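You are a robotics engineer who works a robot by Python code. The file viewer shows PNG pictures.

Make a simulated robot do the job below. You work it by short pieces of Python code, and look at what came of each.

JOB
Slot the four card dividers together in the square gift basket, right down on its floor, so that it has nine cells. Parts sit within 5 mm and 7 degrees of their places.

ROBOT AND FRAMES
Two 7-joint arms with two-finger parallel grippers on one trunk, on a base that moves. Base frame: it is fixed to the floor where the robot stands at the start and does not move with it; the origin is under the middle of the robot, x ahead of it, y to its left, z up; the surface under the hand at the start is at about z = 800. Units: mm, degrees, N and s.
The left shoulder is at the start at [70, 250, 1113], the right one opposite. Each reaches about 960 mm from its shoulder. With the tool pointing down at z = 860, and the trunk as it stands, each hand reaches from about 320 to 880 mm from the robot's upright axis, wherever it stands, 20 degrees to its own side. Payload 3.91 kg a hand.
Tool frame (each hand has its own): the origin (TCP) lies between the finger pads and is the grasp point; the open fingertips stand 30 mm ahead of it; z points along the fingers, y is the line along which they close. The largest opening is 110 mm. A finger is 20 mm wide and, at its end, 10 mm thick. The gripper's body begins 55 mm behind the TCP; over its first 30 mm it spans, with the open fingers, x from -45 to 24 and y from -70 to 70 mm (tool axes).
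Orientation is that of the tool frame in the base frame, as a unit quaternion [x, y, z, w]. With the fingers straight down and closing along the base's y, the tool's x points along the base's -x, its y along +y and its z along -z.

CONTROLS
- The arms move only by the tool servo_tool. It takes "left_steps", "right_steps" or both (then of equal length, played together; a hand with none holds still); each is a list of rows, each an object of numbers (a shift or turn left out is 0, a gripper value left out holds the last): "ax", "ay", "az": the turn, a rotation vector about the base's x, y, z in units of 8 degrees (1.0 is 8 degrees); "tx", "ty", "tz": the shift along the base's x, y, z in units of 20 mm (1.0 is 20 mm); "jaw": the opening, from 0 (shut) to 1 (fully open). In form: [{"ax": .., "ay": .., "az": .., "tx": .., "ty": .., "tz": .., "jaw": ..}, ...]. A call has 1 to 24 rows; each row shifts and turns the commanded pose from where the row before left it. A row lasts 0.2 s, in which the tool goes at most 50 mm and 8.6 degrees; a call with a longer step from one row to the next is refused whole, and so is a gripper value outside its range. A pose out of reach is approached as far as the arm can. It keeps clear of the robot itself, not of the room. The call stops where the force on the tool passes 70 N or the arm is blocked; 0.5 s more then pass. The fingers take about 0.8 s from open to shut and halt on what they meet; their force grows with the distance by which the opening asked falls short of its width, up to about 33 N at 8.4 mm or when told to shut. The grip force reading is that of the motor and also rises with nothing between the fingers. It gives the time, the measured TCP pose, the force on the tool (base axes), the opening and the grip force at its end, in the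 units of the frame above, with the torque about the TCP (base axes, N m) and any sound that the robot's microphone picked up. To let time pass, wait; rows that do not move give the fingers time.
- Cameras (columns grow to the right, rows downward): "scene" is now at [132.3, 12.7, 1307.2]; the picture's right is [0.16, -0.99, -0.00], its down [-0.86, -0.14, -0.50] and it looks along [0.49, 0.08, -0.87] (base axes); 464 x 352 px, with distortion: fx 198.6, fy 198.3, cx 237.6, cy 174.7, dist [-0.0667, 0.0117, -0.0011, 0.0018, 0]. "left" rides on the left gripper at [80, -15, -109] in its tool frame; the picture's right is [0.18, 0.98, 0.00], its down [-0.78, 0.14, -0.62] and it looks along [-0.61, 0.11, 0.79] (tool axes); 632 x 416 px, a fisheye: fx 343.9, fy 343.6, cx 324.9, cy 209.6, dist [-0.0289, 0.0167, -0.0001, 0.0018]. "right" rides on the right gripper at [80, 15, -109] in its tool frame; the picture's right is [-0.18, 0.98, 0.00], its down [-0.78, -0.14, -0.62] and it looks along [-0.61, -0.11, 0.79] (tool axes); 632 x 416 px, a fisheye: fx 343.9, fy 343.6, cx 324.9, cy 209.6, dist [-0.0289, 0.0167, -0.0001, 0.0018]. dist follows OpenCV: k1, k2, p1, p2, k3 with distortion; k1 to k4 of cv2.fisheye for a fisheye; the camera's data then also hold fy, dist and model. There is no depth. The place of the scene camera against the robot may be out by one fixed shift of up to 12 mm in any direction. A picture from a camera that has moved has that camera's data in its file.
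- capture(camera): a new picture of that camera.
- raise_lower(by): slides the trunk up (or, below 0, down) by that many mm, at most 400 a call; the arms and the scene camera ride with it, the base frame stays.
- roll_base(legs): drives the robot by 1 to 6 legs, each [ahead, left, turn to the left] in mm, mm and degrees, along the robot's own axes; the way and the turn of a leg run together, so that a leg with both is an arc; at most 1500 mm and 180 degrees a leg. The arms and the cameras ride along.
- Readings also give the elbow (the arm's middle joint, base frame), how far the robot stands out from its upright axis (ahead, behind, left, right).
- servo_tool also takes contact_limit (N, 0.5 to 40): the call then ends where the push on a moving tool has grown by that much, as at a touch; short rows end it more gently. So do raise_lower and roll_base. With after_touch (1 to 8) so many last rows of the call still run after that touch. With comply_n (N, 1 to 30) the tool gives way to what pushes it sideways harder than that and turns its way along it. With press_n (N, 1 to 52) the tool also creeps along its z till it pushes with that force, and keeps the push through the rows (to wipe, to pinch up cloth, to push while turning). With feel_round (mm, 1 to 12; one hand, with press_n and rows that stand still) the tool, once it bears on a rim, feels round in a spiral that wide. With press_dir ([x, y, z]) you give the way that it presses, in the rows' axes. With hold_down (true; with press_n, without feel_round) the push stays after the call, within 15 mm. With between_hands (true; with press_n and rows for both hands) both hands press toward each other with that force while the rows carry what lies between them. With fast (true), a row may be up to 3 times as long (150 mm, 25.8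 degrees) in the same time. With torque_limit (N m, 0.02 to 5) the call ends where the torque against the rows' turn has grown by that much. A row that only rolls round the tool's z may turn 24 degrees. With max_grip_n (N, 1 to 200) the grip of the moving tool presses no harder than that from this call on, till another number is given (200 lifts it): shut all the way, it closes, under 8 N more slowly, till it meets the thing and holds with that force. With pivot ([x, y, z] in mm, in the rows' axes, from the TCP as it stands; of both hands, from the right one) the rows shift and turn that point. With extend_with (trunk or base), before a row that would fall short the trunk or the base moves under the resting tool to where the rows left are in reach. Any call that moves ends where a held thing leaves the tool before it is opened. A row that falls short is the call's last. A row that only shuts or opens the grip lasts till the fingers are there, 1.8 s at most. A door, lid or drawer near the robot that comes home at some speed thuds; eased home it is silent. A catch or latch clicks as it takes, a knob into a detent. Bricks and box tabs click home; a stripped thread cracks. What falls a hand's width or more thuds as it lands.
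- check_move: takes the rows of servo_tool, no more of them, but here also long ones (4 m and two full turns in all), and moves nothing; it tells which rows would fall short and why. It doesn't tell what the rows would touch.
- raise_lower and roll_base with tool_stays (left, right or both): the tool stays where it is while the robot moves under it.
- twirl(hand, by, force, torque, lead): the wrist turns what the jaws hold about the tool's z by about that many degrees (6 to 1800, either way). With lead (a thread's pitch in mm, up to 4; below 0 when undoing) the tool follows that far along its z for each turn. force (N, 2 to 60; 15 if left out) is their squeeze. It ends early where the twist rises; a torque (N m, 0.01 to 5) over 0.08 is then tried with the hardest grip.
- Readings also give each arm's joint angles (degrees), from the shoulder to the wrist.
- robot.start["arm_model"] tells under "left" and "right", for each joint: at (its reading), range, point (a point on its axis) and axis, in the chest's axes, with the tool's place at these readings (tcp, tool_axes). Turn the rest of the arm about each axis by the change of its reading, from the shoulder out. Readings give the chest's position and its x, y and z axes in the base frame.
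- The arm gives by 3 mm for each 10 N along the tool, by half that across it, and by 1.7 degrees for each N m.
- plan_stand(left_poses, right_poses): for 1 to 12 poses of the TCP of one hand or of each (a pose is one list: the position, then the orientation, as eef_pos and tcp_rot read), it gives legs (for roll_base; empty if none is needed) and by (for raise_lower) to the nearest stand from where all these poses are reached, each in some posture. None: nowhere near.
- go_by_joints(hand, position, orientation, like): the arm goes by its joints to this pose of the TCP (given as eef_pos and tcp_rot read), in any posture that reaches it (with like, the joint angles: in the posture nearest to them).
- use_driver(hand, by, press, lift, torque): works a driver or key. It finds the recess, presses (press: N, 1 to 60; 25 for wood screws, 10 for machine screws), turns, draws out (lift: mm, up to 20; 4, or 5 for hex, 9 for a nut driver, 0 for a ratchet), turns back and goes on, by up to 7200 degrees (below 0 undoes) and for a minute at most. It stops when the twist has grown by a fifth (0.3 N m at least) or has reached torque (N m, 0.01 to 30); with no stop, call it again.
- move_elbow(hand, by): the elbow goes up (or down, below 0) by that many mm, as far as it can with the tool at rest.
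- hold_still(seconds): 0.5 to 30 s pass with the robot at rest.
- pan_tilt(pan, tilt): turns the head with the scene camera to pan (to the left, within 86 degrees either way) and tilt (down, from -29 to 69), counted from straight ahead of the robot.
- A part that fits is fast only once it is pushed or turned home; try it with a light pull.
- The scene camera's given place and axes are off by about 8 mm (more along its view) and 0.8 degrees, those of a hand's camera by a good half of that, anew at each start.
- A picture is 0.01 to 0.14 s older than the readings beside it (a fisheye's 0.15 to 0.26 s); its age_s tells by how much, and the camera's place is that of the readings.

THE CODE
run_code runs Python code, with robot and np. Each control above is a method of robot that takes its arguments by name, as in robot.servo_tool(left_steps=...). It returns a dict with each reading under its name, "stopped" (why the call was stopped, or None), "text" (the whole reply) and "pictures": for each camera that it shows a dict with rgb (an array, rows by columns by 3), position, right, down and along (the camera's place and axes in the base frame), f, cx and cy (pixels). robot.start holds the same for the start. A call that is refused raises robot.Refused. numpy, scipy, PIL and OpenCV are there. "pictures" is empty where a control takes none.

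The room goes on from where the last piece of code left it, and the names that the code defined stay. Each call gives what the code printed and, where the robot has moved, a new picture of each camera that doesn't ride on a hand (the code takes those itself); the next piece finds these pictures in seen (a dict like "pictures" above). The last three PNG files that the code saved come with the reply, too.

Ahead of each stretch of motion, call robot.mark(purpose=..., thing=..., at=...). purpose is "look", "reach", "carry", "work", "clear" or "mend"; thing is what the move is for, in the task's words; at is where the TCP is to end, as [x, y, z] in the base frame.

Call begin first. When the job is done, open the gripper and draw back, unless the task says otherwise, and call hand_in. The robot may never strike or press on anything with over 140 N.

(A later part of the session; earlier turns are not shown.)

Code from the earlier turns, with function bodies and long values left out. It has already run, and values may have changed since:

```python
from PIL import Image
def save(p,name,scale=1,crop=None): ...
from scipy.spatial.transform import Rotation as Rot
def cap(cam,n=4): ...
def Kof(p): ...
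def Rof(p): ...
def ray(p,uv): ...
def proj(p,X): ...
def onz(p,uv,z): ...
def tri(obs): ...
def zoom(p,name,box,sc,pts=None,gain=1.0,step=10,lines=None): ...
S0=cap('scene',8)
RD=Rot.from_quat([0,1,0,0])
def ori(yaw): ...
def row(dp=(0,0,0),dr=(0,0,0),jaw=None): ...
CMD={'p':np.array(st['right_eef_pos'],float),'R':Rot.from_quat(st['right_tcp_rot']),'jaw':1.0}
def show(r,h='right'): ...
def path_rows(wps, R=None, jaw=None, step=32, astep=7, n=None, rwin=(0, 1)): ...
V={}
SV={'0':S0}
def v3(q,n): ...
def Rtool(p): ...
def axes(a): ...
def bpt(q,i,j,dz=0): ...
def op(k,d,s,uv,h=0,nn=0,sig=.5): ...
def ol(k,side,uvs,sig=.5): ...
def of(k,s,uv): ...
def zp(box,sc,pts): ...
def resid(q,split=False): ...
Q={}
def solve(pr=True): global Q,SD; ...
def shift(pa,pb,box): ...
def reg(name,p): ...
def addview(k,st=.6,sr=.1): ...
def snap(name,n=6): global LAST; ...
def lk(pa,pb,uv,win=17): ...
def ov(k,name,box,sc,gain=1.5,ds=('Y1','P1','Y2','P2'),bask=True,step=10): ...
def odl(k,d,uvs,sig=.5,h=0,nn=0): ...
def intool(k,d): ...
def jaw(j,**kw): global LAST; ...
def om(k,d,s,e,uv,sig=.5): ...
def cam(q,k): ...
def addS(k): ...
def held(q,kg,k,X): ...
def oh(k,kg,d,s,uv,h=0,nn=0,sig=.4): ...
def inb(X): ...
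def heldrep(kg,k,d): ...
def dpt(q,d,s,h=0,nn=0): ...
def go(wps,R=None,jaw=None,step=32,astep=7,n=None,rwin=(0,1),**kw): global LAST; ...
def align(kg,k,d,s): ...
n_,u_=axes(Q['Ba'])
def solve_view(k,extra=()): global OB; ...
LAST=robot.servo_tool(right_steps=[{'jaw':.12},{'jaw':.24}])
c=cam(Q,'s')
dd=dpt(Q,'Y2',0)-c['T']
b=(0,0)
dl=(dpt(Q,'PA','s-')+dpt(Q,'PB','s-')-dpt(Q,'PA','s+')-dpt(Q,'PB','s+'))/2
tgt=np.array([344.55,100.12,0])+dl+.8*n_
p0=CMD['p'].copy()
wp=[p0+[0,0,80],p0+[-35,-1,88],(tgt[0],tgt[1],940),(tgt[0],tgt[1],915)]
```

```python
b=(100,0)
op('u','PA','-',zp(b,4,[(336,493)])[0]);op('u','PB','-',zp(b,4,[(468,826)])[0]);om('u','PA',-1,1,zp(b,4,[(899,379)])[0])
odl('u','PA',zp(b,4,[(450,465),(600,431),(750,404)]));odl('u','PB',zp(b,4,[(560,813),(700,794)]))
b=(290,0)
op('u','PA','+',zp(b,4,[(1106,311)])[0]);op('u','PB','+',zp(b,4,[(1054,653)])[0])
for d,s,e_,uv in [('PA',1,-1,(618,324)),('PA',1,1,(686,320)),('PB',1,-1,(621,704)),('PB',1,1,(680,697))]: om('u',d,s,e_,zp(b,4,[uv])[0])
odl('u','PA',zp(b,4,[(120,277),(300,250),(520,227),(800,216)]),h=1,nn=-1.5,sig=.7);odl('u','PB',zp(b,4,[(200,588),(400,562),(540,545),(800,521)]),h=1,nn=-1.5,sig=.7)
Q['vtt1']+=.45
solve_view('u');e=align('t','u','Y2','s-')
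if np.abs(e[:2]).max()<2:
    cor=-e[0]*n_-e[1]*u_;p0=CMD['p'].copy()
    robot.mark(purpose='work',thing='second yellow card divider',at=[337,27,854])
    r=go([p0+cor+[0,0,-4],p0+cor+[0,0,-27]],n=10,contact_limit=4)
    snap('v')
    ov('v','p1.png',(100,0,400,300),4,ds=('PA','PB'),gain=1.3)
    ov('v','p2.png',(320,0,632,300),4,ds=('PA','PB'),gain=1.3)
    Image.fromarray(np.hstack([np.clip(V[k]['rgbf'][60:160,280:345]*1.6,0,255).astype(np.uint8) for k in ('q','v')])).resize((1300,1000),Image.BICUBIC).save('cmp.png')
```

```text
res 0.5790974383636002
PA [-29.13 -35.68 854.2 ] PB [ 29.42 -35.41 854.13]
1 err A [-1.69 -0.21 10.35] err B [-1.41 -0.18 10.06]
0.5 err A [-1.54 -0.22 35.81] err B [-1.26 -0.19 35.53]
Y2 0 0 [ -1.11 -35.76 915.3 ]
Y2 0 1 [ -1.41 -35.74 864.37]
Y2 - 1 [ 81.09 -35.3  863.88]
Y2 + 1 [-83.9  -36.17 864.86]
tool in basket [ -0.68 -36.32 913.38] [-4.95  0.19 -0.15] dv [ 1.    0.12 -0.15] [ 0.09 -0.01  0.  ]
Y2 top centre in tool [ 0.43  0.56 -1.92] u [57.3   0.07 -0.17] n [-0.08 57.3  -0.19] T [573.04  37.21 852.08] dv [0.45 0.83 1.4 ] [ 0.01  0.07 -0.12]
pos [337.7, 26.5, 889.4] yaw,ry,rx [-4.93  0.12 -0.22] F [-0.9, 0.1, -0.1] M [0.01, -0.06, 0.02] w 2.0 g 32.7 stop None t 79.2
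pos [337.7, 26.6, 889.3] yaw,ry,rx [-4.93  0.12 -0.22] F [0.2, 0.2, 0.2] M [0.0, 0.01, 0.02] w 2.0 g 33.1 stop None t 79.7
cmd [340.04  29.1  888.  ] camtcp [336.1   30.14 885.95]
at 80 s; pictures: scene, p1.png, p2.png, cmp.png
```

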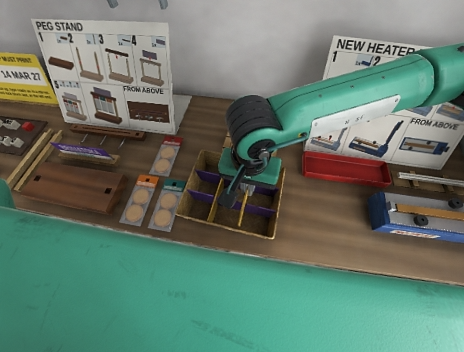

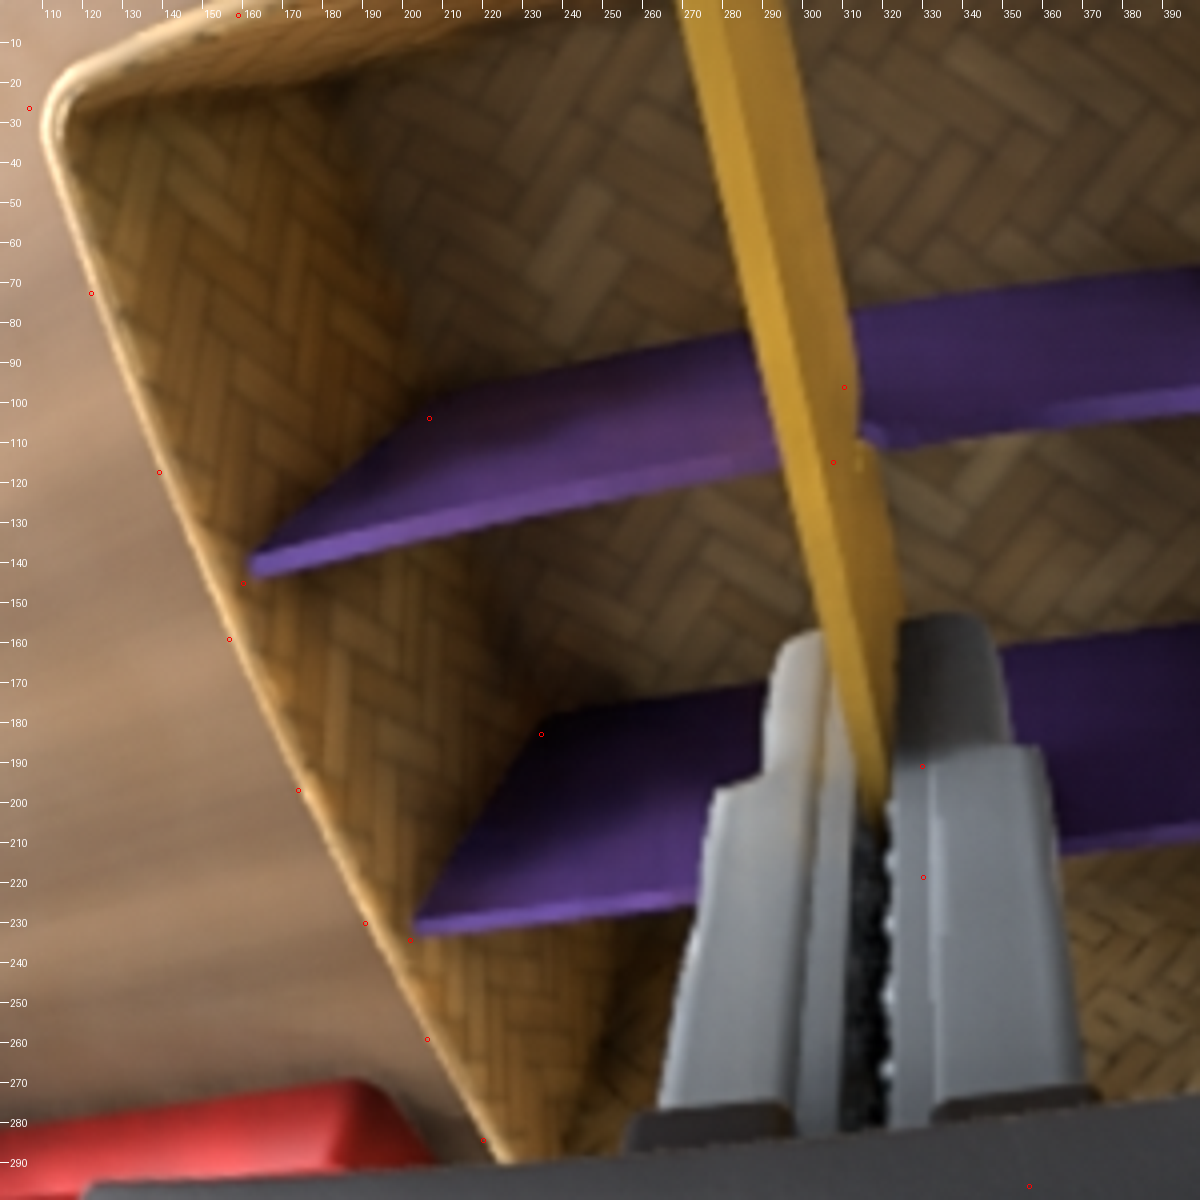

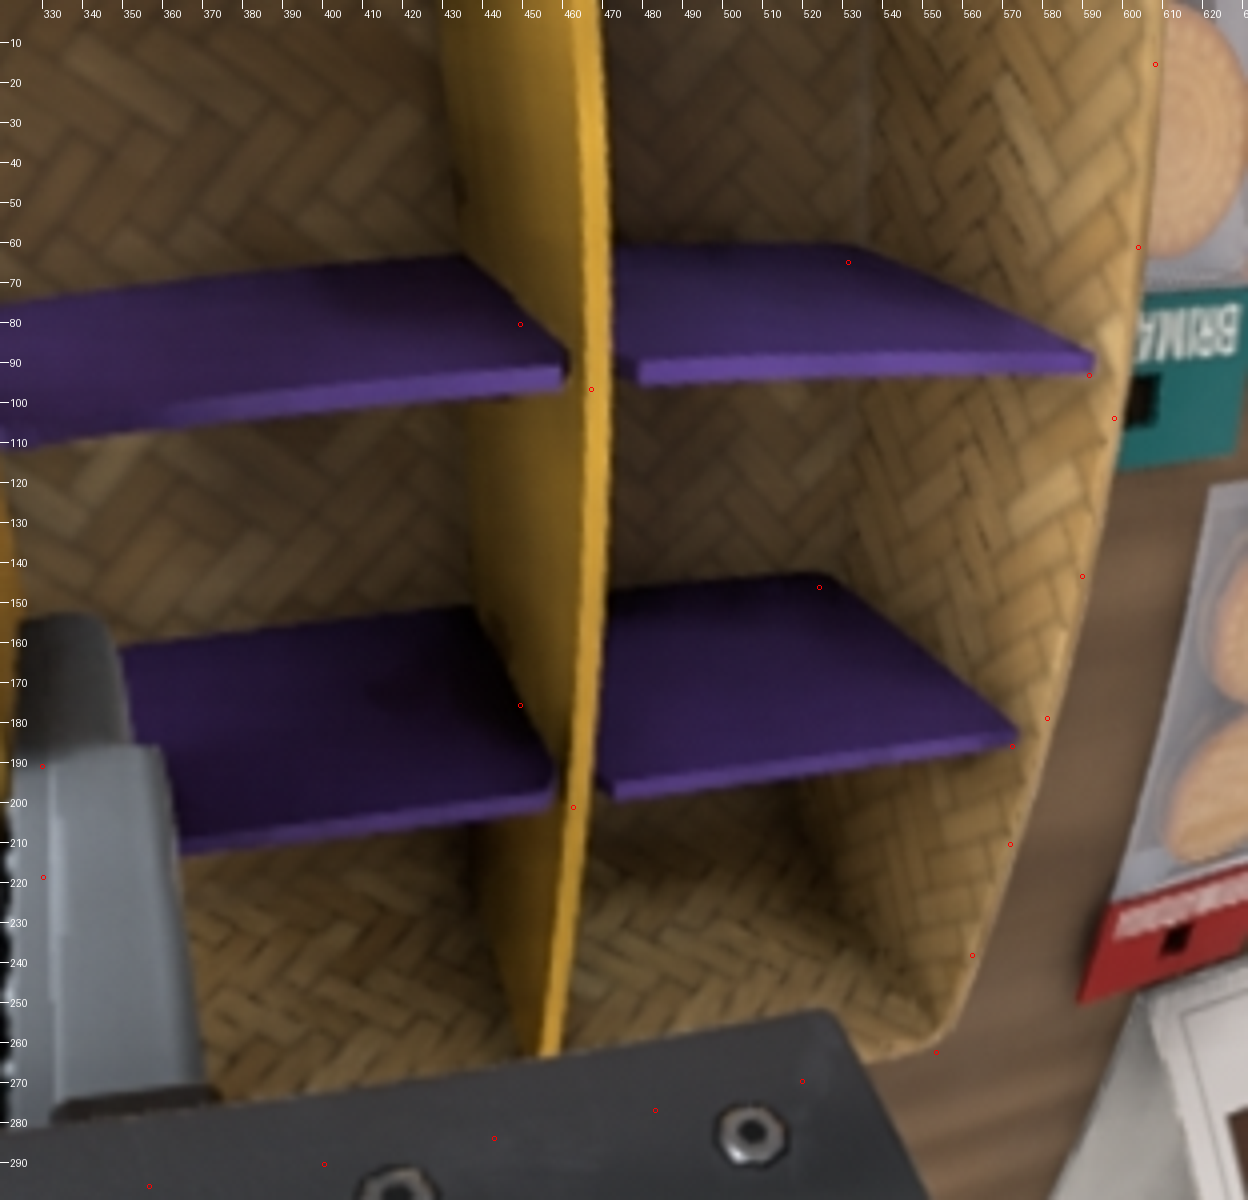

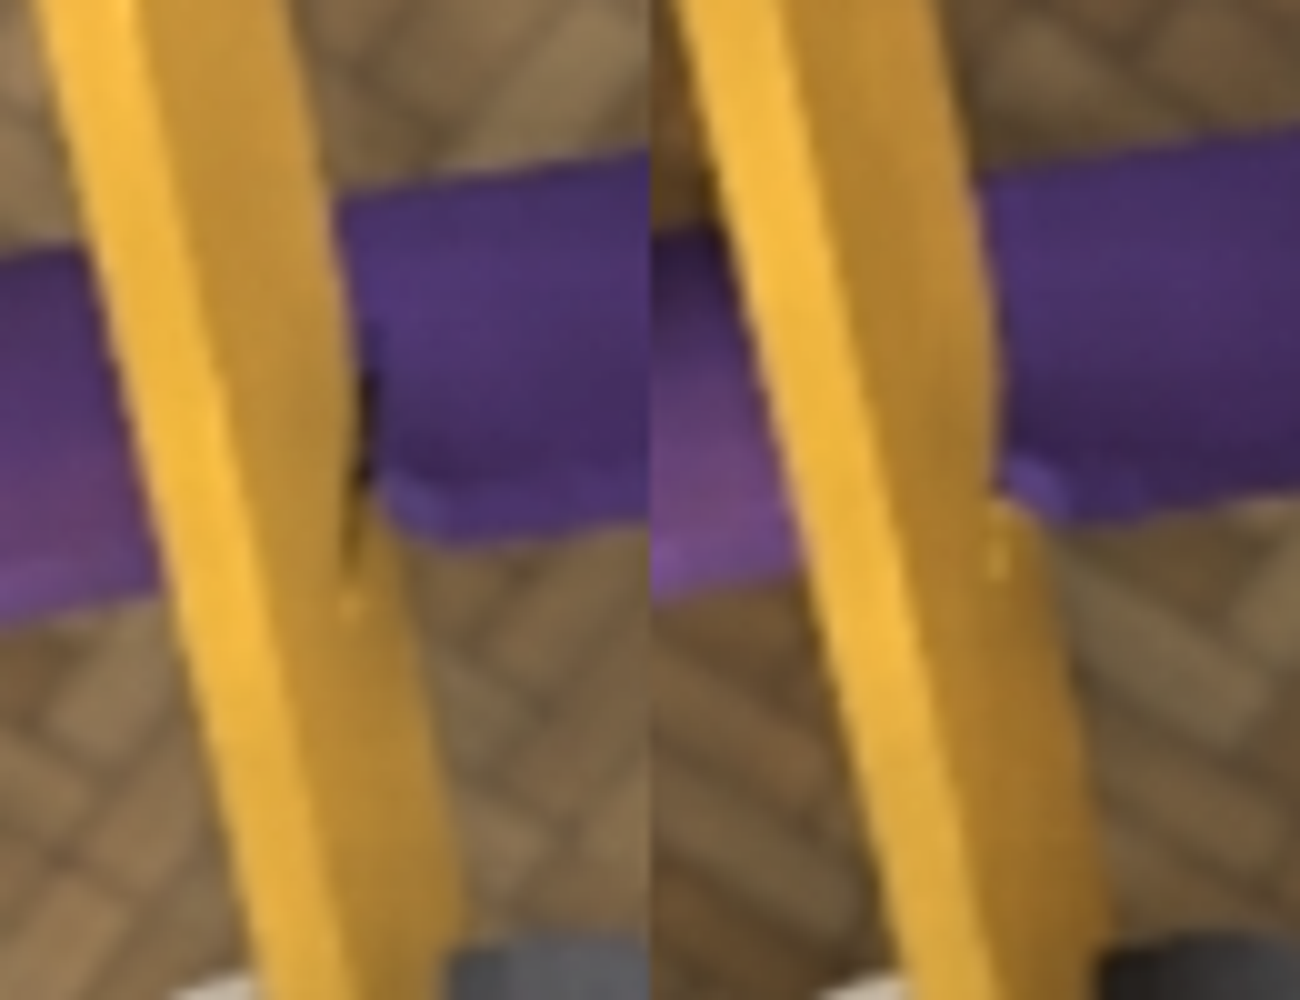

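```python
b=(100,0)
op('v','PA','-',zp(b,4,[(249,568)])[0]);op('v','PB','-',zp(b,4,[(413,929)])[0]);om('v','PA',-1,1,zp(b,4,[(885,440)])[0],.8)
odl('v','PA',zp(b,4,[(400,529),(560,494),(720,465)]));odl('v','PB',zp(b,4,[(540,914),(680,897)]))
b=(320,0)
op('v','PA','+',zp(b,4,[(1095,362)])[0]);op('v','PB','+',zp(b,4,[(1018,736)])[0])
for d,s,e_,uv in [('PA',1,-1,(563,378)),('PA',1,1,(638,373)),('PB',1,-1,(551,798)),('PB',1,1,(613,792))]: om('v',d,s,e_,zp(b,4,[uv])[0])
odl('v','PA',zp(b,4,[(100,290),(300,268),(440,256),(750,244)]),h=1,nn=-1.5,sig=.7);odl('v','PB',zp(b,4,[(200,637),(440,608),(740,578)]),h=1,nn=-1.5,sig=.7)
solve_view('v');e=align('t','v','Y2','s-')
if np.abs(e[:2]).max()<1.5:
    cor=(-e[0]*n_-e[1]*u_)*.8;p0=CMD['p'].copy()
    r=go([p0+cor+[0,0,-4],p0+cor+[0,0,-39.5]],n=16,contact_limit=6)
    snap('w')
    ov('w','p1.png',(0,0,632,310),2,ds=(),gain=1.5,step=20)
```

```text
res 0.4792749154264094
PA [-29.13 -35.68 854.2 ] PB [ 29.42 -35.41 854.13]
1 err A [  0.51   0.63 -16.63] err B [  0.79   0.74 -16.97]
0.5 err A [0.68 0.6  8.83] err B [0.97 0.71 8.49]
Y2 0 0 [  1.14 -34.91 888.29]
Y2 0 1 [  0.79 -34.86 837.37]
Y2 - 1 [ 83.29 -34.32 836.8 ]
Y2 + 1 [-81.7  -35.39 837.93]
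tool in basket [  1.57 -35.47 886.37] [-4.88  0.24 -0.1 ] dv [ 1.55 -1.39  0.42] [0.02 0.02 0.06]
Y2 top centre in tool [ 0.43  0.56 -1.92] u [57.3   0.07 -0.17] n [-0.08 57.3  -0.19] T [573.04  37.21 852.08] dv [0.45 0.83 1.4 ] [ 0.01  0.07 -0.12]
pos [338.5, 27.1, 853.9] yaw,ry,rx [-4.93  0.01 -0.23] F [0.5, 0.7, -0.3] M [0.0, -0.03, 0.04] w 2.0 g 32.7 stop stopped in row 16 (right hand): the force on the tool changed by as much as was asked; the commanded pose now lies on the row's line, as far along as the tool got t 83.3
pos [338.3, 27.5, 853.7] yaw,ry,rx [-4.93 -0.1  -0.35] F [0.0, -0.7, 1.3] M [-0.01, -0.13, -0.08] w 2.0 g 33.1 stop None t 83.8
cmd [339.4   28.62 853.4 ] camtcp [336.09  29.13 851.79]
at 84 s; pictures: scene, p1.png
```

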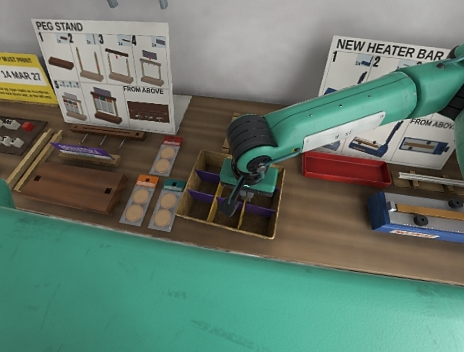

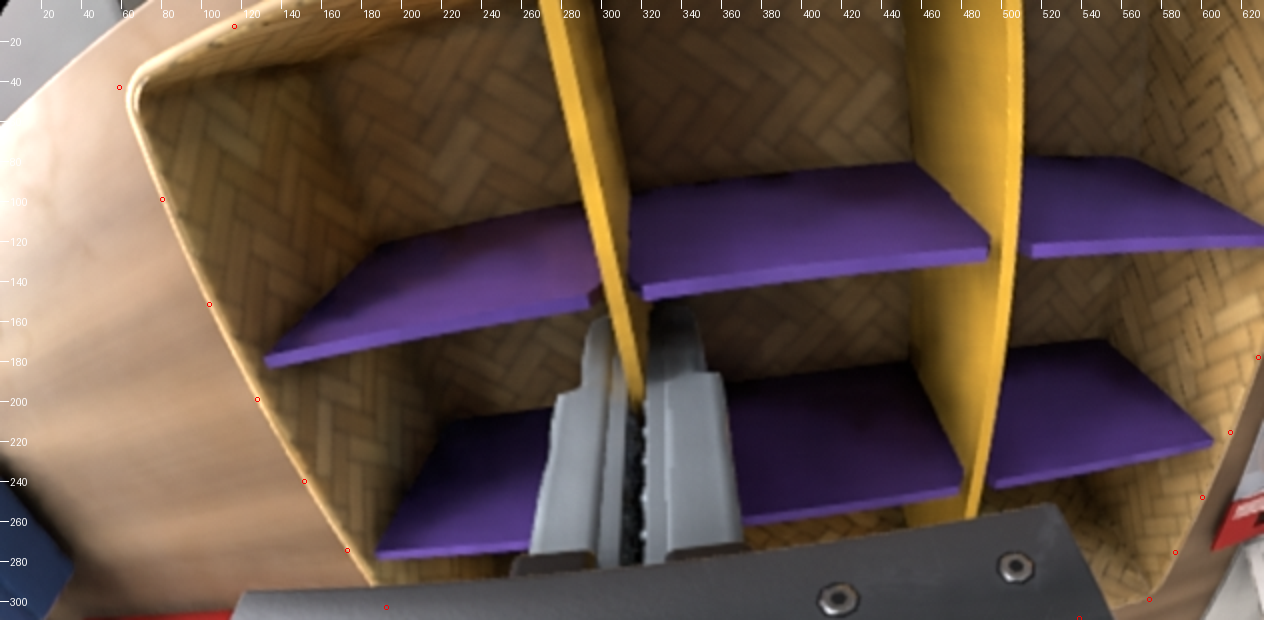

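```python
robot.mark(purpose='clear',thing='second yellow card divider',at=[345,-110,1010])
LAST=robot.servo_tool(right_steps=[{'jaw':.12},{'jaw':.24}]);CMD['jaw']=.24;show(LAST)
p0=CMD['p'].copy()
r=go([p0+[0,0,42]],step=16)
wp=[p0+[0,0,95],(345,-110,1010)]
t=robot.check_move(right_steps=path_rows(wp,jaw=1)[0])['text'];print(t)
if 'every row' in t:
    r=go(wp,jaw=1.0)
snap('x')
for d,s in (('YA','s+'),('YB','s-')):
    m=(dpt(Q,'PA',s)+dpt(Q,'PB',s))/2;Q.update({d+'x':m[0],d+'y':m[1],d+'z':m[2],d+'a':Q['Ba']+90})
ov('x','p1.png',(330,0,632,200),4,ds=('PA','PB','YA','YB'),gain=1.4)
ov('Sx','sf.png',(150,120,320,270),7,ds=('PA','PB','YA','YB'))
Image.fromarray(np.vstack([S0['rgb'][:290],SV['x']['rgb'][:290]])).resize((928,1160),Image.BICUBIC).save('cmp.png')
```

```text
pos [338.6, 27.5, 853.4] yaw,ry,rx [-4.93  0.11  0.  ] F [-0.6, 0.2, -0.1] M [0.01, 0.01, -0.02] w 25.9 g 0.0 stop None t 84.8
pos [338.1, 28.8, 896.7] yaw,ry,rx [-4.93  0.11  0.  ] F [-0.4, -0.2, 0.0] M [0.0, 0.0, -0.01] w 25.9 g 0.1 stop None t 86.0
every row is in reach
pos [343.1, -112.3, 1010.7] yaw,ry,rx [-4.81  0.12 -0.11] F [-0.3, 0.4, -0.4] M [0.03, 0.0, -0.01] w 110.2 g 0.1 stop None t 88.4
pos [343.1, -112.2, 1010.7] yaw,ry,rx [-4.81  0.12 -0.11] F [0.8, 0.4, 0.1] M [-0.03, 0.02, -0.05] w 110.2 g 0.0 stop None t 88.9
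cmd [ 345. -110. 1010.] camtcp [ 341.47 -109.18 1008.36]
at 89 s; pictures: scene, p1.png, sf.png, cmp.png
```

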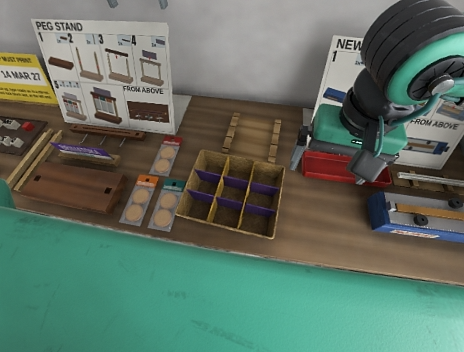

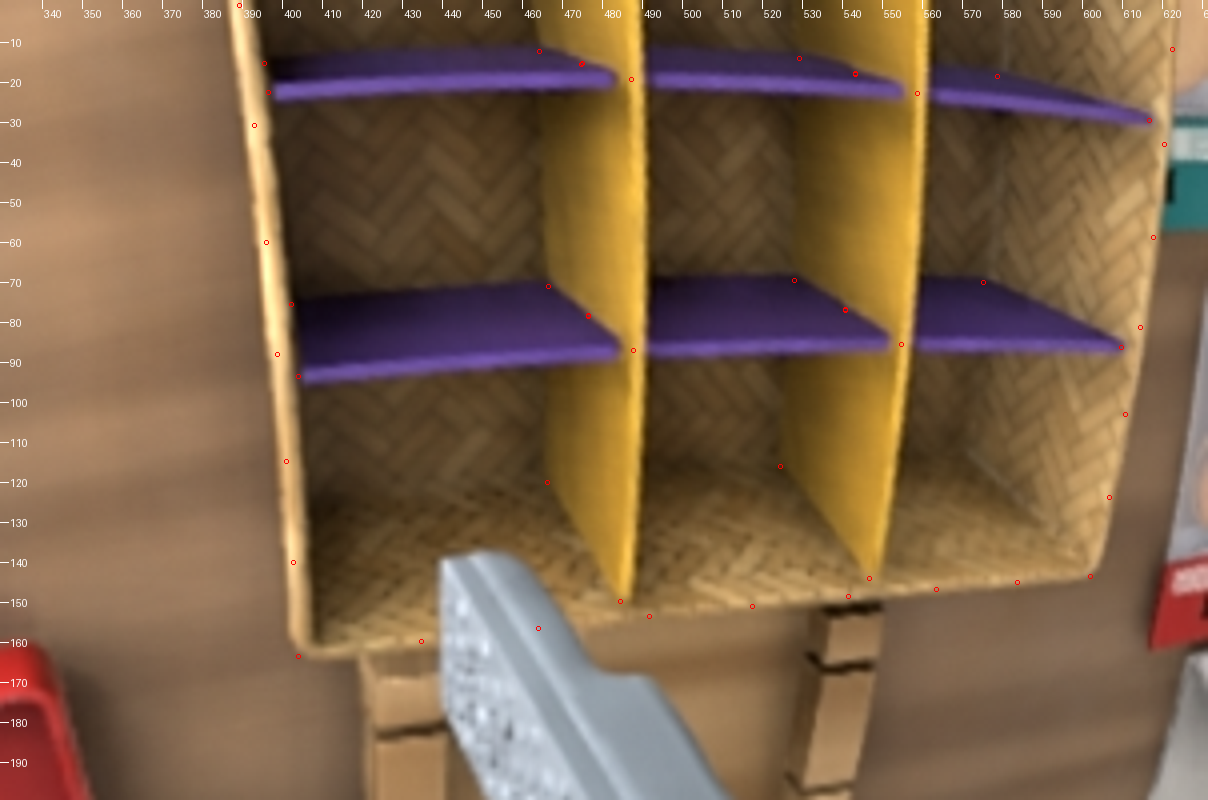

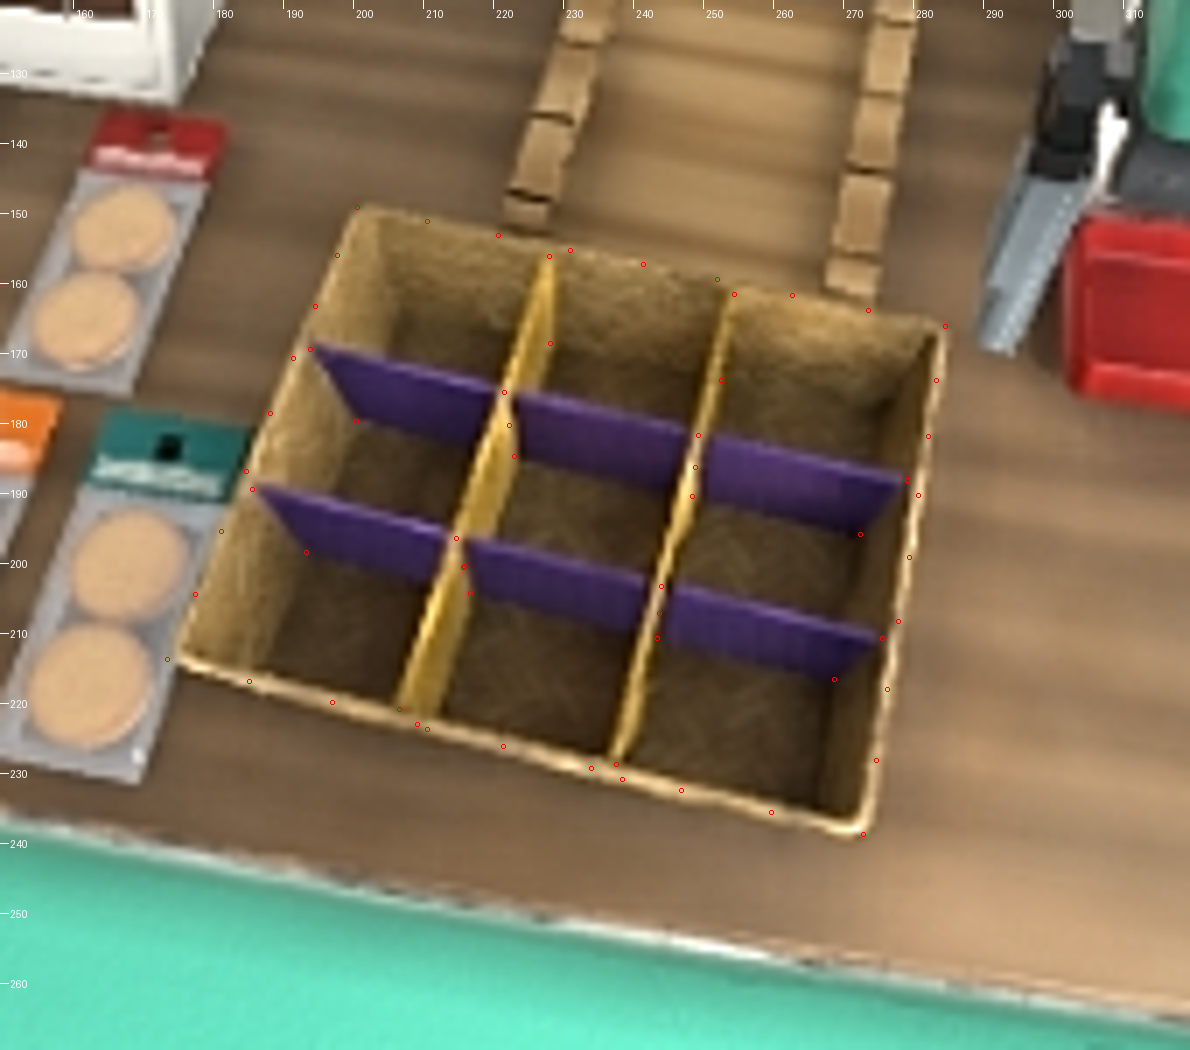

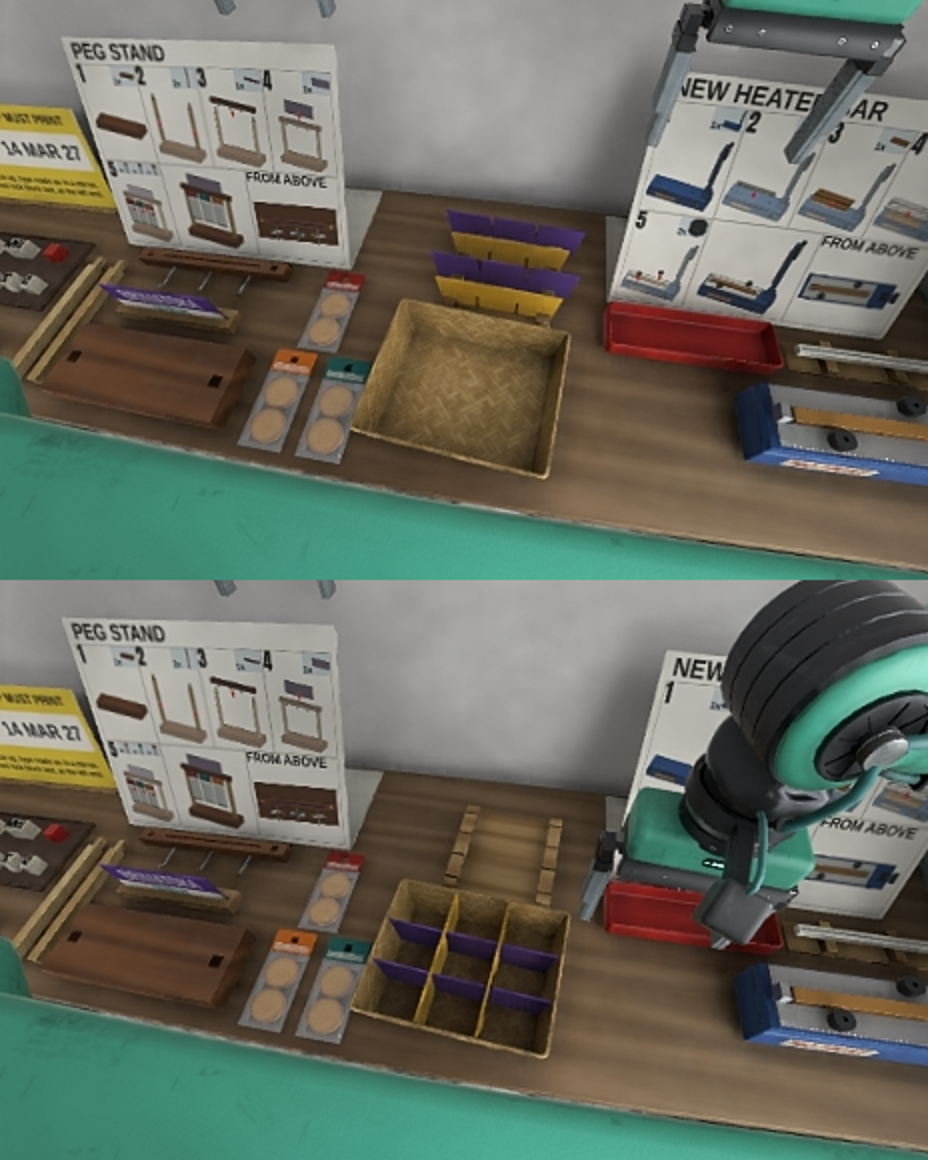

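Request:
hand_in()

```text
Handed in.
```

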